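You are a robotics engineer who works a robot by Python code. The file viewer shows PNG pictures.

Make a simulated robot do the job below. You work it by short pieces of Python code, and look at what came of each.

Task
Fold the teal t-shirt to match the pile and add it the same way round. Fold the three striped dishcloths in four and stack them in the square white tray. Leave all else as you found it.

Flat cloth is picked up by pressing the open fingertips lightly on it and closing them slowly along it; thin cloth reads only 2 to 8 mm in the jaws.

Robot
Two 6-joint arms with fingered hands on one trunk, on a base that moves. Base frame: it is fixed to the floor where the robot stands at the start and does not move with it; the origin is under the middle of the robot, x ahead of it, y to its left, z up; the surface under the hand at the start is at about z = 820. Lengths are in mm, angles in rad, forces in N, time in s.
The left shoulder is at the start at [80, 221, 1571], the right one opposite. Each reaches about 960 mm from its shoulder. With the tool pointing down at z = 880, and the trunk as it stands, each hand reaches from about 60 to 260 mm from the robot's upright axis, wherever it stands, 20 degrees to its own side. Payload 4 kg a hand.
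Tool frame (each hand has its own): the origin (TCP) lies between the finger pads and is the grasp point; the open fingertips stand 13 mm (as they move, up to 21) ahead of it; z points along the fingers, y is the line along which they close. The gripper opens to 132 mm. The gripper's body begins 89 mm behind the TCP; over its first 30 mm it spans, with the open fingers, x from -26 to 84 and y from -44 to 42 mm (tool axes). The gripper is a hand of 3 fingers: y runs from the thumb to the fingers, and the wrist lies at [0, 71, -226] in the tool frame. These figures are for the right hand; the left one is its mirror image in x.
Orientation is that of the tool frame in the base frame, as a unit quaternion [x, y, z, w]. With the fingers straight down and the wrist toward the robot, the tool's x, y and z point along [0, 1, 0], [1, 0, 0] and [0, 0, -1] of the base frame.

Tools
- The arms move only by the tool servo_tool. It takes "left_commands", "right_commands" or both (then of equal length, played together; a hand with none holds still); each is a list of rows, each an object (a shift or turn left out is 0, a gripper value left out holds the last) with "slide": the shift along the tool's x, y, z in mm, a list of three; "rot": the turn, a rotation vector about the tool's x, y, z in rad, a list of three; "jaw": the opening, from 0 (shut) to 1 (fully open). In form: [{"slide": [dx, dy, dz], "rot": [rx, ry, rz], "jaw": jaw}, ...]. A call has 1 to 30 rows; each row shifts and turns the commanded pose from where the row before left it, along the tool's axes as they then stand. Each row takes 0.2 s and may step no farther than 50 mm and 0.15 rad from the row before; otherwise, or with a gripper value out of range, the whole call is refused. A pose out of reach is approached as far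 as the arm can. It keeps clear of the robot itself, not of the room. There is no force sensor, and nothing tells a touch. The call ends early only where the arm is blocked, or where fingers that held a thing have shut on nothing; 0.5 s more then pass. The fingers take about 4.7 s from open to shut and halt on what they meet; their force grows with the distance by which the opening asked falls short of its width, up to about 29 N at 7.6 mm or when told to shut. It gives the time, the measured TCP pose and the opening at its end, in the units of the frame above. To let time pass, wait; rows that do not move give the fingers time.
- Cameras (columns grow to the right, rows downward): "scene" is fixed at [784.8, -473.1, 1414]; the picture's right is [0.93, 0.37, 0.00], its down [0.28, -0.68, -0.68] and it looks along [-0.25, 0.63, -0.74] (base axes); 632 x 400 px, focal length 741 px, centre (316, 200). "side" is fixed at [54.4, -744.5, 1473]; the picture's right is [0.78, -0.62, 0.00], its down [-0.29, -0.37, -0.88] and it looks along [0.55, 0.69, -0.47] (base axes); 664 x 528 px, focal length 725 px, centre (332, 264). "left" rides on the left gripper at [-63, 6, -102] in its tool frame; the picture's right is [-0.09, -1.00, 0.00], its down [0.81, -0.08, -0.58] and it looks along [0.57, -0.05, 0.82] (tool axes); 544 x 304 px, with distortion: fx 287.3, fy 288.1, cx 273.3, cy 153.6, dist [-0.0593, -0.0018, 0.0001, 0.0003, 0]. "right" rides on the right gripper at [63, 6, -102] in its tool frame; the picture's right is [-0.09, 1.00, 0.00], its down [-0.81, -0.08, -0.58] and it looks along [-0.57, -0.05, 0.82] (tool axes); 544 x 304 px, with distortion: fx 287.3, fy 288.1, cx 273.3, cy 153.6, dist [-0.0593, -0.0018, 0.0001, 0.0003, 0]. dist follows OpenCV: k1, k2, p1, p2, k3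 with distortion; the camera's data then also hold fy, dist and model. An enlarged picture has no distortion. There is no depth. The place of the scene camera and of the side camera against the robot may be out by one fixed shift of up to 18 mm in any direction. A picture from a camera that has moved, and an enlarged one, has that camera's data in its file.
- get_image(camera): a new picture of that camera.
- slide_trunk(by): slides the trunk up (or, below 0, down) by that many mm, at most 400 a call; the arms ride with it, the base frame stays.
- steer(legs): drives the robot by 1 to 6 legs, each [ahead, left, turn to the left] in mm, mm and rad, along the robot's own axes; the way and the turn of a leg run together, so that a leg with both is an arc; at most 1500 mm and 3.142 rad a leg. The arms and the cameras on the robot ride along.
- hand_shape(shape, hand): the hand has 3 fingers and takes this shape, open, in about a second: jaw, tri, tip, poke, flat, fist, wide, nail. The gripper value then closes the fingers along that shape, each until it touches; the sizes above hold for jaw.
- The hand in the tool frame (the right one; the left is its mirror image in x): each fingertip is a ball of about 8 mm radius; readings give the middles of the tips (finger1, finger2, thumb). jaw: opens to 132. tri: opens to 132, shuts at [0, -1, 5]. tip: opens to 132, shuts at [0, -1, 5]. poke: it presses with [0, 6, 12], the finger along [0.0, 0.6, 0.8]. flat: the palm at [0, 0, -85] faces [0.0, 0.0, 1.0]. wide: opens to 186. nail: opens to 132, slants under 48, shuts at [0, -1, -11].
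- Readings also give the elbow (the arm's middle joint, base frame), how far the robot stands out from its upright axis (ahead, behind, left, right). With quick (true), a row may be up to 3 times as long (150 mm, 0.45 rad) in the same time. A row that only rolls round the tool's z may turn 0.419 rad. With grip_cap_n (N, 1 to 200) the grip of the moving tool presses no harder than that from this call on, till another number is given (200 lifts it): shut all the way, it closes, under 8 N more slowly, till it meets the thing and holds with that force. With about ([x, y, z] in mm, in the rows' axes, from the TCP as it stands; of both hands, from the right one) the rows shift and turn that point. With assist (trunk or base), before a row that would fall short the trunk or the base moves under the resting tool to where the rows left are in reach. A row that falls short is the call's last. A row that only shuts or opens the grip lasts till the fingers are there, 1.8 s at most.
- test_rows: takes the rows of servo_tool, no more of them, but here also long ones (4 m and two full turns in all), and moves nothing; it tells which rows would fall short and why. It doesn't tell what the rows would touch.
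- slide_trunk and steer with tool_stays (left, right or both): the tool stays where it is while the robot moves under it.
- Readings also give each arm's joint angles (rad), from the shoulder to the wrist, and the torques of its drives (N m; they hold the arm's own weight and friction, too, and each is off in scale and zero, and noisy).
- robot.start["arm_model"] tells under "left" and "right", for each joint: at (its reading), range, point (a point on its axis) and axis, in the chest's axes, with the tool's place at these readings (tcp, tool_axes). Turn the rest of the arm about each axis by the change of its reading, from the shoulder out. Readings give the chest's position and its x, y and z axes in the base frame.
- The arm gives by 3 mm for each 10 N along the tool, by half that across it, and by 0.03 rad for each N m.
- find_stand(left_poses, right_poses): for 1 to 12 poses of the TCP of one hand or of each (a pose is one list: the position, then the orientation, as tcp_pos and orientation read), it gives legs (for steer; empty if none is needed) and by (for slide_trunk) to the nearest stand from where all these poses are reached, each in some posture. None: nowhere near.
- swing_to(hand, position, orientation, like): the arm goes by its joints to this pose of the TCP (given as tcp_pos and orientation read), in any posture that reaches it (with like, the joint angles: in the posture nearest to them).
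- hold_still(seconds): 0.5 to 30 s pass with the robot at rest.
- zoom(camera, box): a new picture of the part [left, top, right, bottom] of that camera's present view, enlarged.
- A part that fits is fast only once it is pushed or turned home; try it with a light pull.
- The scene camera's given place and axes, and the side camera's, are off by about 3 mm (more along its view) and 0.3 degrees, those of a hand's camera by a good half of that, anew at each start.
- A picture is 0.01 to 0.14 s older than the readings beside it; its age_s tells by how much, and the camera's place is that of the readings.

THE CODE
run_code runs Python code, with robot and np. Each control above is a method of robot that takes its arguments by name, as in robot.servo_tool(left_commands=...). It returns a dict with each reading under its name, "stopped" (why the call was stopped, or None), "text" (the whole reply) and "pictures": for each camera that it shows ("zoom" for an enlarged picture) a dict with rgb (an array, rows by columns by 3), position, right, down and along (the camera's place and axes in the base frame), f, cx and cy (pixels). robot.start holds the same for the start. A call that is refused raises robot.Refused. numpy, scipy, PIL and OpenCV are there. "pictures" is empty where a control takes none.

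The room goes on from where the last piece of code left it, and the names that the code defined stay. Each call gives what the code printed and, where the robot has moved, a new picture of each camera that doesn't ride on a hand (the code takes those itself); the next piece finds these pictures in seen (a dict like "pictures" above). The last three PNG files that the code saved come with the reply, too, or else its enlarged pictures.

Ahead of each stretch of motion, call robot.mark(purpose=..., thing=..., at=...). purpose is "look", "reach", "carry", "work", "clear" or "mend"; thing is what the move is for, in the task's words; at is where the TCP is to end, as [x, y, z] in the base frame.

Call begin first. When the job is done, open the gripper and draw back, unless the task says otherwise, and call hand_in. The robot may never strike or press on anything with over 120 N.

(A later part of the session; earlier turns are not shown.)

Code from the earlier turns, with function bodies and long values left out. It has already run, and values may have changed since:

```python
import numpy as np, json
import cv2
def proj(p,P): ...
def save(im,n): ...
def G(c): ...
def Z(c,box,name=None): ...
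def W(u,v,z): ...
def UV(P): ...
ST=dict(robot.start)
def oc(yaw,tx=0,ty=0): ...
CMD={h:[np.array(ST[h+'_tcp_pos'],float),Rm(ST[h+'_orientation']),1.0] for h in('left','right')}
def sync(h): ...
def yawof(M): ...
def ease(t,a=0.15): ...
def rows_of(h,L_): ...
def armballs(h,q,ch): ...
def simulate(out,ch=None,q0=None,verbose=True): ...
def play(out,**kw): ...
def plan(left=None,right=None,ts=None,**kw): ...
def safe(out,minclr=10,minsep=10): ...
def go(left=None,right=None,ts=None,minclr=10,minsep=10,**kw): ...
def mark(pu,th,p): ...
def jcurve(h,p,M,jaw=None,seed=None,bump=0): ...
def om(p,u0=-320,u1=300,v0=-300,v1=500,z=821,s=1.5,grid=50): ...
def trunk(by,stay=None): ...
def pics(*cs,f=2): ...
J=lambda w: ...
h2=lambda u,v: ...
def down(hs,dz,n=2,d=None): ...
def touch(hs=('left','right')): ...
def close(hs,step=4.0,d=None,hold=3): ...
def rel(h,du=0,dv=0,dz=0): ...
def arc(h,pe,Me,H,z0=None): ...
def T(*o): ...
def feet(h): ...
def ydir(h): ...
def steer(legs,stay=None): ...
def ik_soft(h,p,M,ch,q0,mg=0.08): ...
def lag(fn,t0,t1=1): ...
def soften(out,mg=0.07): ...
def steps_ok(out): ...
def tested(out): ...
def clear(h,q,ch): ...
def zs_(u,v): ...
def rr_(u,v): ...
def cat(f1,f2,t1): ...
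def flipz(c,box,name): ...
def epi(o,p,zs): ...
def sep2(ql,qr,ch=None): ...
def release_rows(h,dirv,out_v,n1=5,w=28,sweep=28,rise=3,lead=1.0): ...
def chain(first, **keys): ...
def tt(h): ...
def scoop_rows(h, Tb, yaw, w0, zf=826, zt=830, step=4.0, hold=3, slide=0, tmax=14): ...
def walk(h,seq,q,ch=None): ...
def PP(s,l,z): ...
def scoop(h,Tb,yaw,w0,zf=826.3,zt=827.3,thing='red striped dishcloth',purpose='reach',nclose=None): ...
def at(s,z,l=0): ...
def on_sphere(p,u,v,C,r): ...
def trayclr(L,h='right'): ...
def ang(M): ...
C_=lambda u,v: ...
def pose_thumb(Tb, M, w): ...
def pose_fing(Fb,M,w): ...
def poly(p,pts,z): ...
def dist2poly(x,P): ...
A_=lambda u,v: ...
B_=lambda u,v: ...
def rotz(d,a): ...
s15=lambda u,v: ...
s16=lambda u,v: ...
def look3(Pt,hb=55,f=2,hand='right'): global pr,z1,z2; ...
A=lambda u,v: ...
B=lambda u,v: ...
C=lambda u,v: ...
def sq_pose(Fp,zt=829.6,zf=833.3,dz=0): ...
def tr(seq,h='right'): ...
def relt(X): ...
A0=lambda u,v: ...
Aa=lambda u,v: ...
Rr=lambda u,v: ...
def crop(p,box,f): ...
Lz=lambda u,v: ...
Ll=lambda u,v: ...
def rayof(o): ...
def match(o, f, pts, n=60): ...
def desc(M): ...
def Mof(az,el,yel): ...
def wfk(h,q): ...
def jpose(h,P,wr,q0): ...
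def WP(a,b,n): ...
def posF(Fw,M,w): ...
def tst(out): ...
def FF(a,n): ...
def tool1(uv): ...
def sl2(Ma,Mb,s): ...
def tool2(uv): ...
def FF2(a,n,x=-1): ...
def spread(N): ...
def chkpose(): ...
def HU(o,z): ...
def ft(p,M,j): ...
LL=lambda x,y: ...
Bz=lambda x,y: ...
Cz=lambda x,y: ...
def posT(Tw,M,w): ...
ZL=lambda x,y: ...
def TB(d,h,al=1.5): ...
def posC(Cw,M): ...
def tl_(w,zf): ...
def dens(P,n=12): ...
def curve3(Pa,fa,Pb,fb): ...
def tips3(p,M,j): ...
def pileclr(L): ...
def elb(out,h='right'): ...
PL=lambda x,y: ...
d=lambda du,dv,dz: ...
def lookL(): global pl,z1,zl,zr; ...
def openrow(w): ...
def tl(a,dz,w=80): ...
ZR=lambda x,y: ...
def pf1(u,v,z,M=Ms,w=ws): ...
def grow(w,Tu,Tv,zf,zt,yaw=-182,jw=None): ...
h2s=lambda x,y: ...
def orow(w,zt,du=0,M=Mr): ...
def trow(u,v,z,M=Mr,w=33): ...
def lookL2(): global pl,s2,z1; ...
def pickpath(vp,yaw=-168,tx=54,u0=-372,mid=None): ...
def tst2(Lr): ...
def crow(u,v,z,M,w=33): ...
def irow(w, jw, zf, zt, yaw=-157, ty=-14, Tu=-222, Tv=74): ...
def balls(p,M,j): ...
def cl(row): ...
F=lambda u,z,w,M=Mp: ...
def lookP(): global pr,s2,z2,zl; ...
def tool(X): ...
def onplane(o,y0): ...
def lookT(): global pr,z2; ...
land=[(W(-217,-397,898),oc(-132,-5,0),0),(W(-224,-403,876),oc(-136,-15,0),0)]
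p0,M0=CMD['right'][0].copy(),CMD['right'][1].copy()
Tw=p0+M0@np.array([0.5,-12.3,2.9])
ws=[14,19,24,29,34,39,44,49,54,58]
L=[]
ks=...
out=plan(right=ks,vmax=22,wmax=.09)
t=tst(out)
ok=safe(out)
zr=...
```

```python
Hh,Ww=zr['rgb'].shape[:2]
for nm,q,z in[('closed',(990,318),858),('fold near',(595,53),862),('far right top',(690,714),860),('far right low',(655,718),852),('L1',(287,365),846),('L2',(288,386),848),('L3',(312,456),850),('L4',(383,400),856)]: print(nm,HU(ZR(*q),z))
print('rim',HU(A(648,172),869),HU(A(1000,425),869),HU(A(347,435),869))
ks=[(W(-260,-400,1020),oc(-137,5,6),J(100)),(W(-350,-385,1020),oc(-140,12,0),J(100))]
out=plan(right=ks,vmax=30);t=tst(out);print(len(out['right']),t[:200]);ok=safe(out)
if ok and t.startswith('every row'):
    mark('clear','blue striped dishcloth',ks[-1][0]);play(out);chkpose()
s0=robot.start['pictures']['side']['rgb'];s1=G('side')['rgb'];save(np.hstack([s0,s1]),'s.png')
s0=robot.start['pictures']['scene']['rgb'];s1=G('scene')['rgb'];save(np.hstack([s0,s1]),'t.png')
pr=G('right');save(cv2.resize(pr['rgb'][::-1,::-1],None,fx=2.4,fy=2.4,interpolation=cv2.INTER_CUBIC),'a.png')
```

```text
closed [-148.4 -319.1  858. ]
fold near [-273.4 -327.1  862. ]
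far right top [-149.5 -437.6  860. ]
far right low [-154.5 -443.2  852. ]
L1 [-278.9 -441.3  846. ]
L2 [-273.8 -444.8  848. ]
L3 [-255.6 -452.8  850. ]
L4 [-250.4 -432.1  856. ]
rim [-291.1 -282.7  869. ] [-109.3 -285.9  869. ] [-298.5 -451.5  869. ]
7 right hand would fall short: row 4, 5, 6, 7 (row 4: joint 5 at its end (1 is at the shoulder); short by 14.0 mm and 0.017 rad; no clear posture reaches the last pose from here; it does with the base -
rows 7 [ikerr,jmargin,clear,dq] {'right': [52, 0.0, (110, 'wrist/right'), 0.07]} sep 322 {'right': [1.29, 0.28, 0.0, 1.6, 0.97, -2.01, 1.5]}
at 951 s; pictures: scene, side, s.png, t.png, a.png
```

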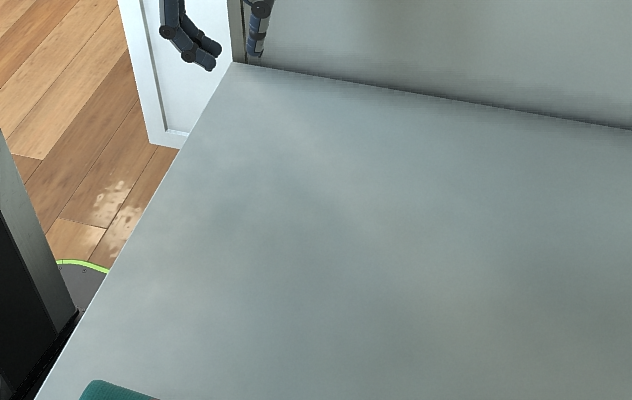

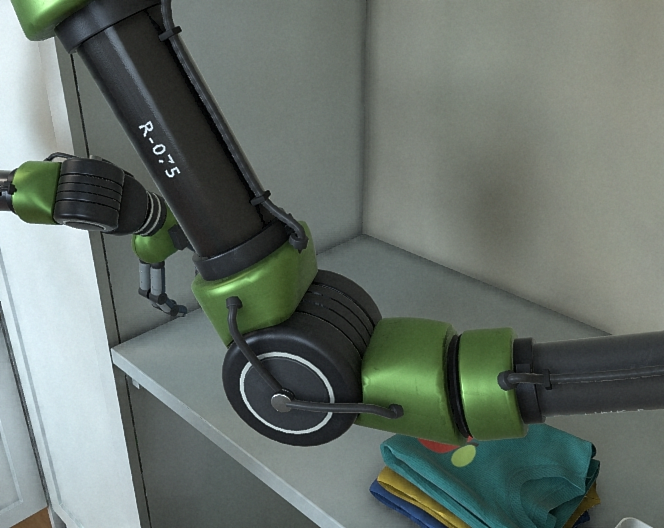

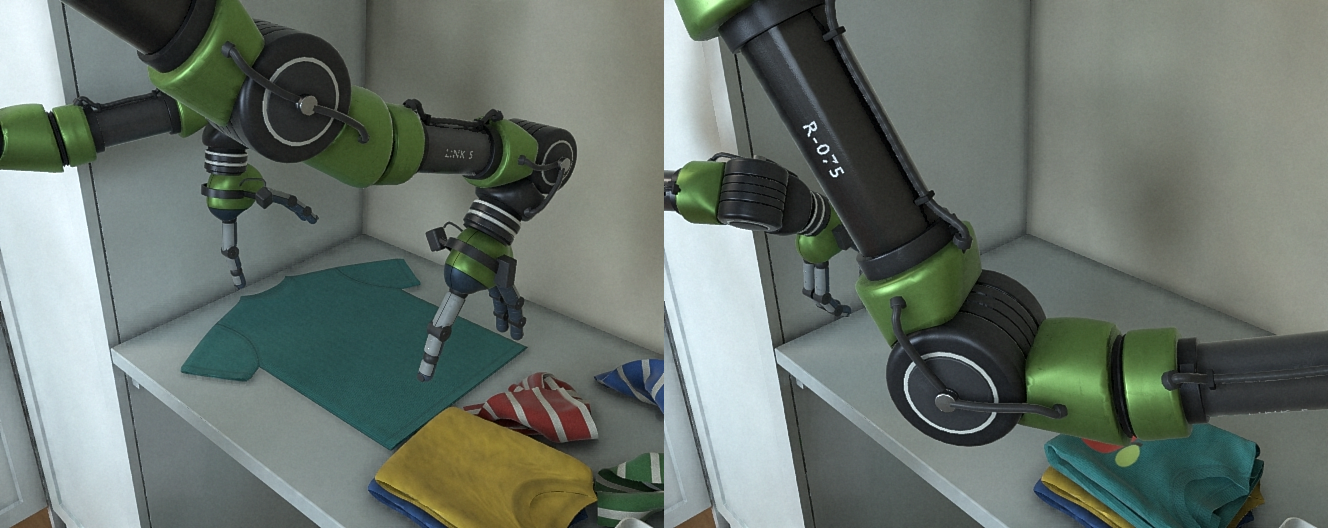

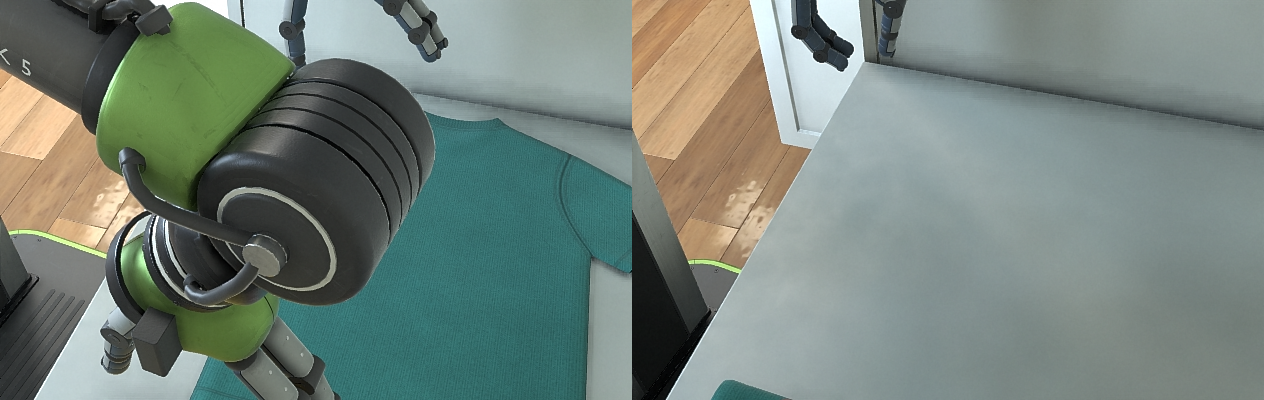

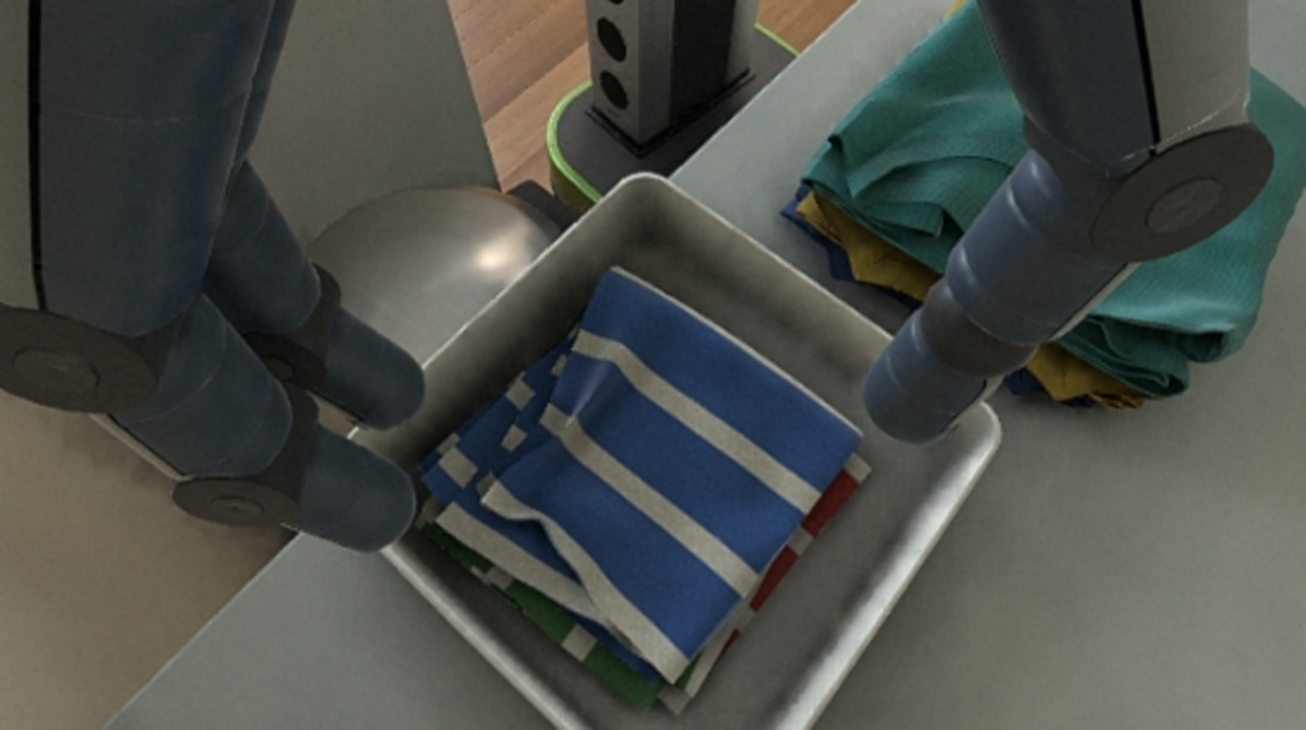

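```python
sync('left');CMD['left'][2]=J(33)
kr=[(W(-255,-385,1045),oc(-142,-8,6),J(100))]
kl=[(W(-285,325,990),oc(-173,12,0),J(66))]
out=plan(left=kl,right=kr,vmax=18);t=tst(out);print(len(out['right']),t[:200]);ok=safe(out)
if ok and t.startswith('every row'):
    mark('clear','blue striped dishcloth',kr[-1][0]);play(out);chkpose()
pr=G('right');save(cv2.resize(pr['rgb'][::-1,::-1],None,fx=2.4,fy=2.4,interpolation=cv2.INTER_CUBIC),'a.png')
```

```text
6 every row is in reach
left fingertips at the last pose, as now bent (base frame): [[372.0, 94.0, 980.0], [376.0, 71.0, 980.0], [422.0, 94.0, 992.0]]
right fingertips at the last pose, as now bent (bas
rows 6 [ikerr,jmargin,clear,dq] {'left': [0, 0.22, (57, 'cam/left'), 0.05], 'right': [0, 0.04, (143, 'wrist/right'), 0.06]} sep 283 {'left': [-1.03, -0.64, 0.0, 2.35, -0.86, -1.43, -1.86], 'right': [0.95, 0.26, 0.0, 1.78, 0.62, -1.97, 1.63]}
left [-285.2  325.3  989.9] err 0.3 0.003 w 65.6 [-1.052, -0.649, 0.0, 2.353, -0.874, -1.442, -1.841]
right [-255.8 -384.2 1045. ] err 1.2 0.011 w 100.3 [0.956, 0.248, 0.0, 1.798, 0.623, -1.976, 1.616]
stopped None
at 953 s; pictures: scene, side, a.png
```

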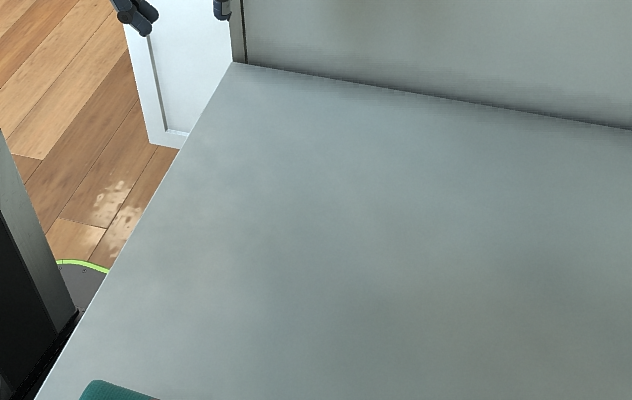

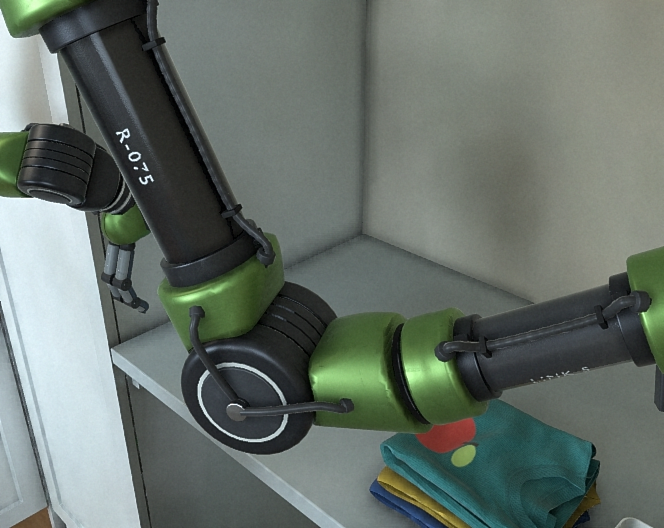

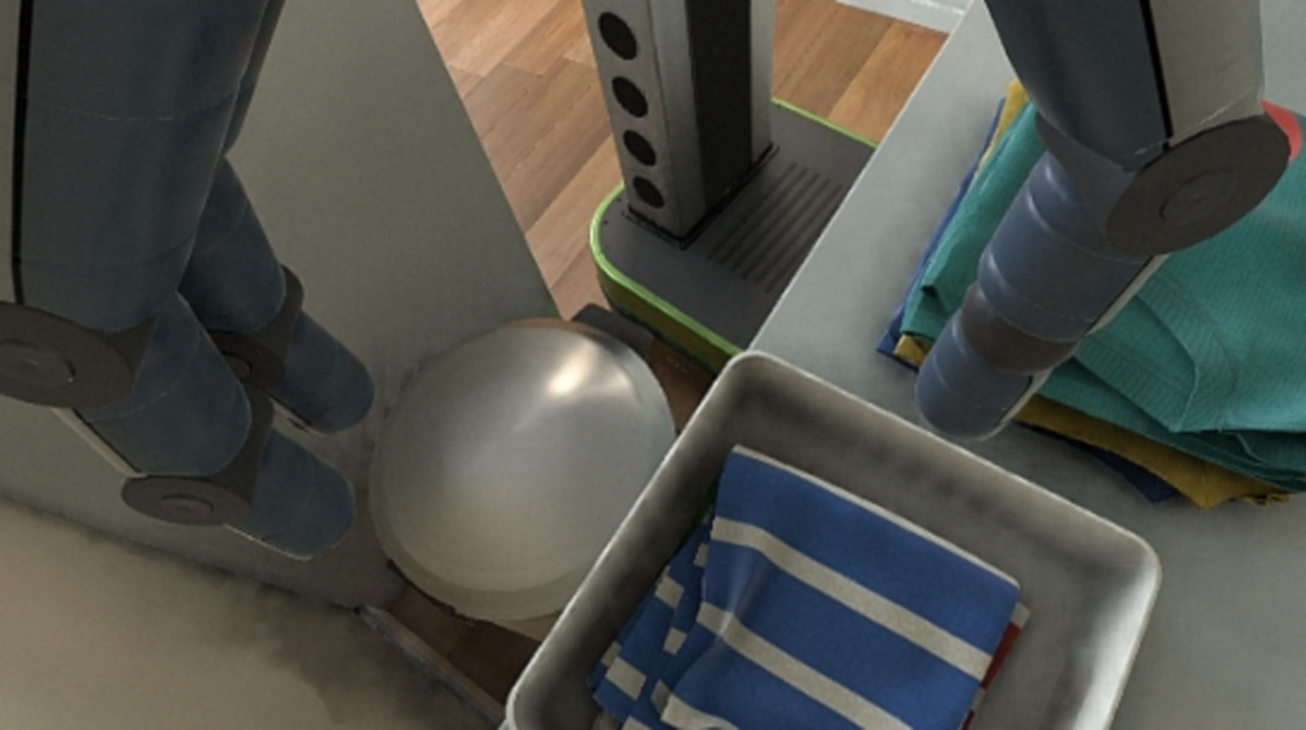

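Request:
hand_in()

```text
Handed in.
```

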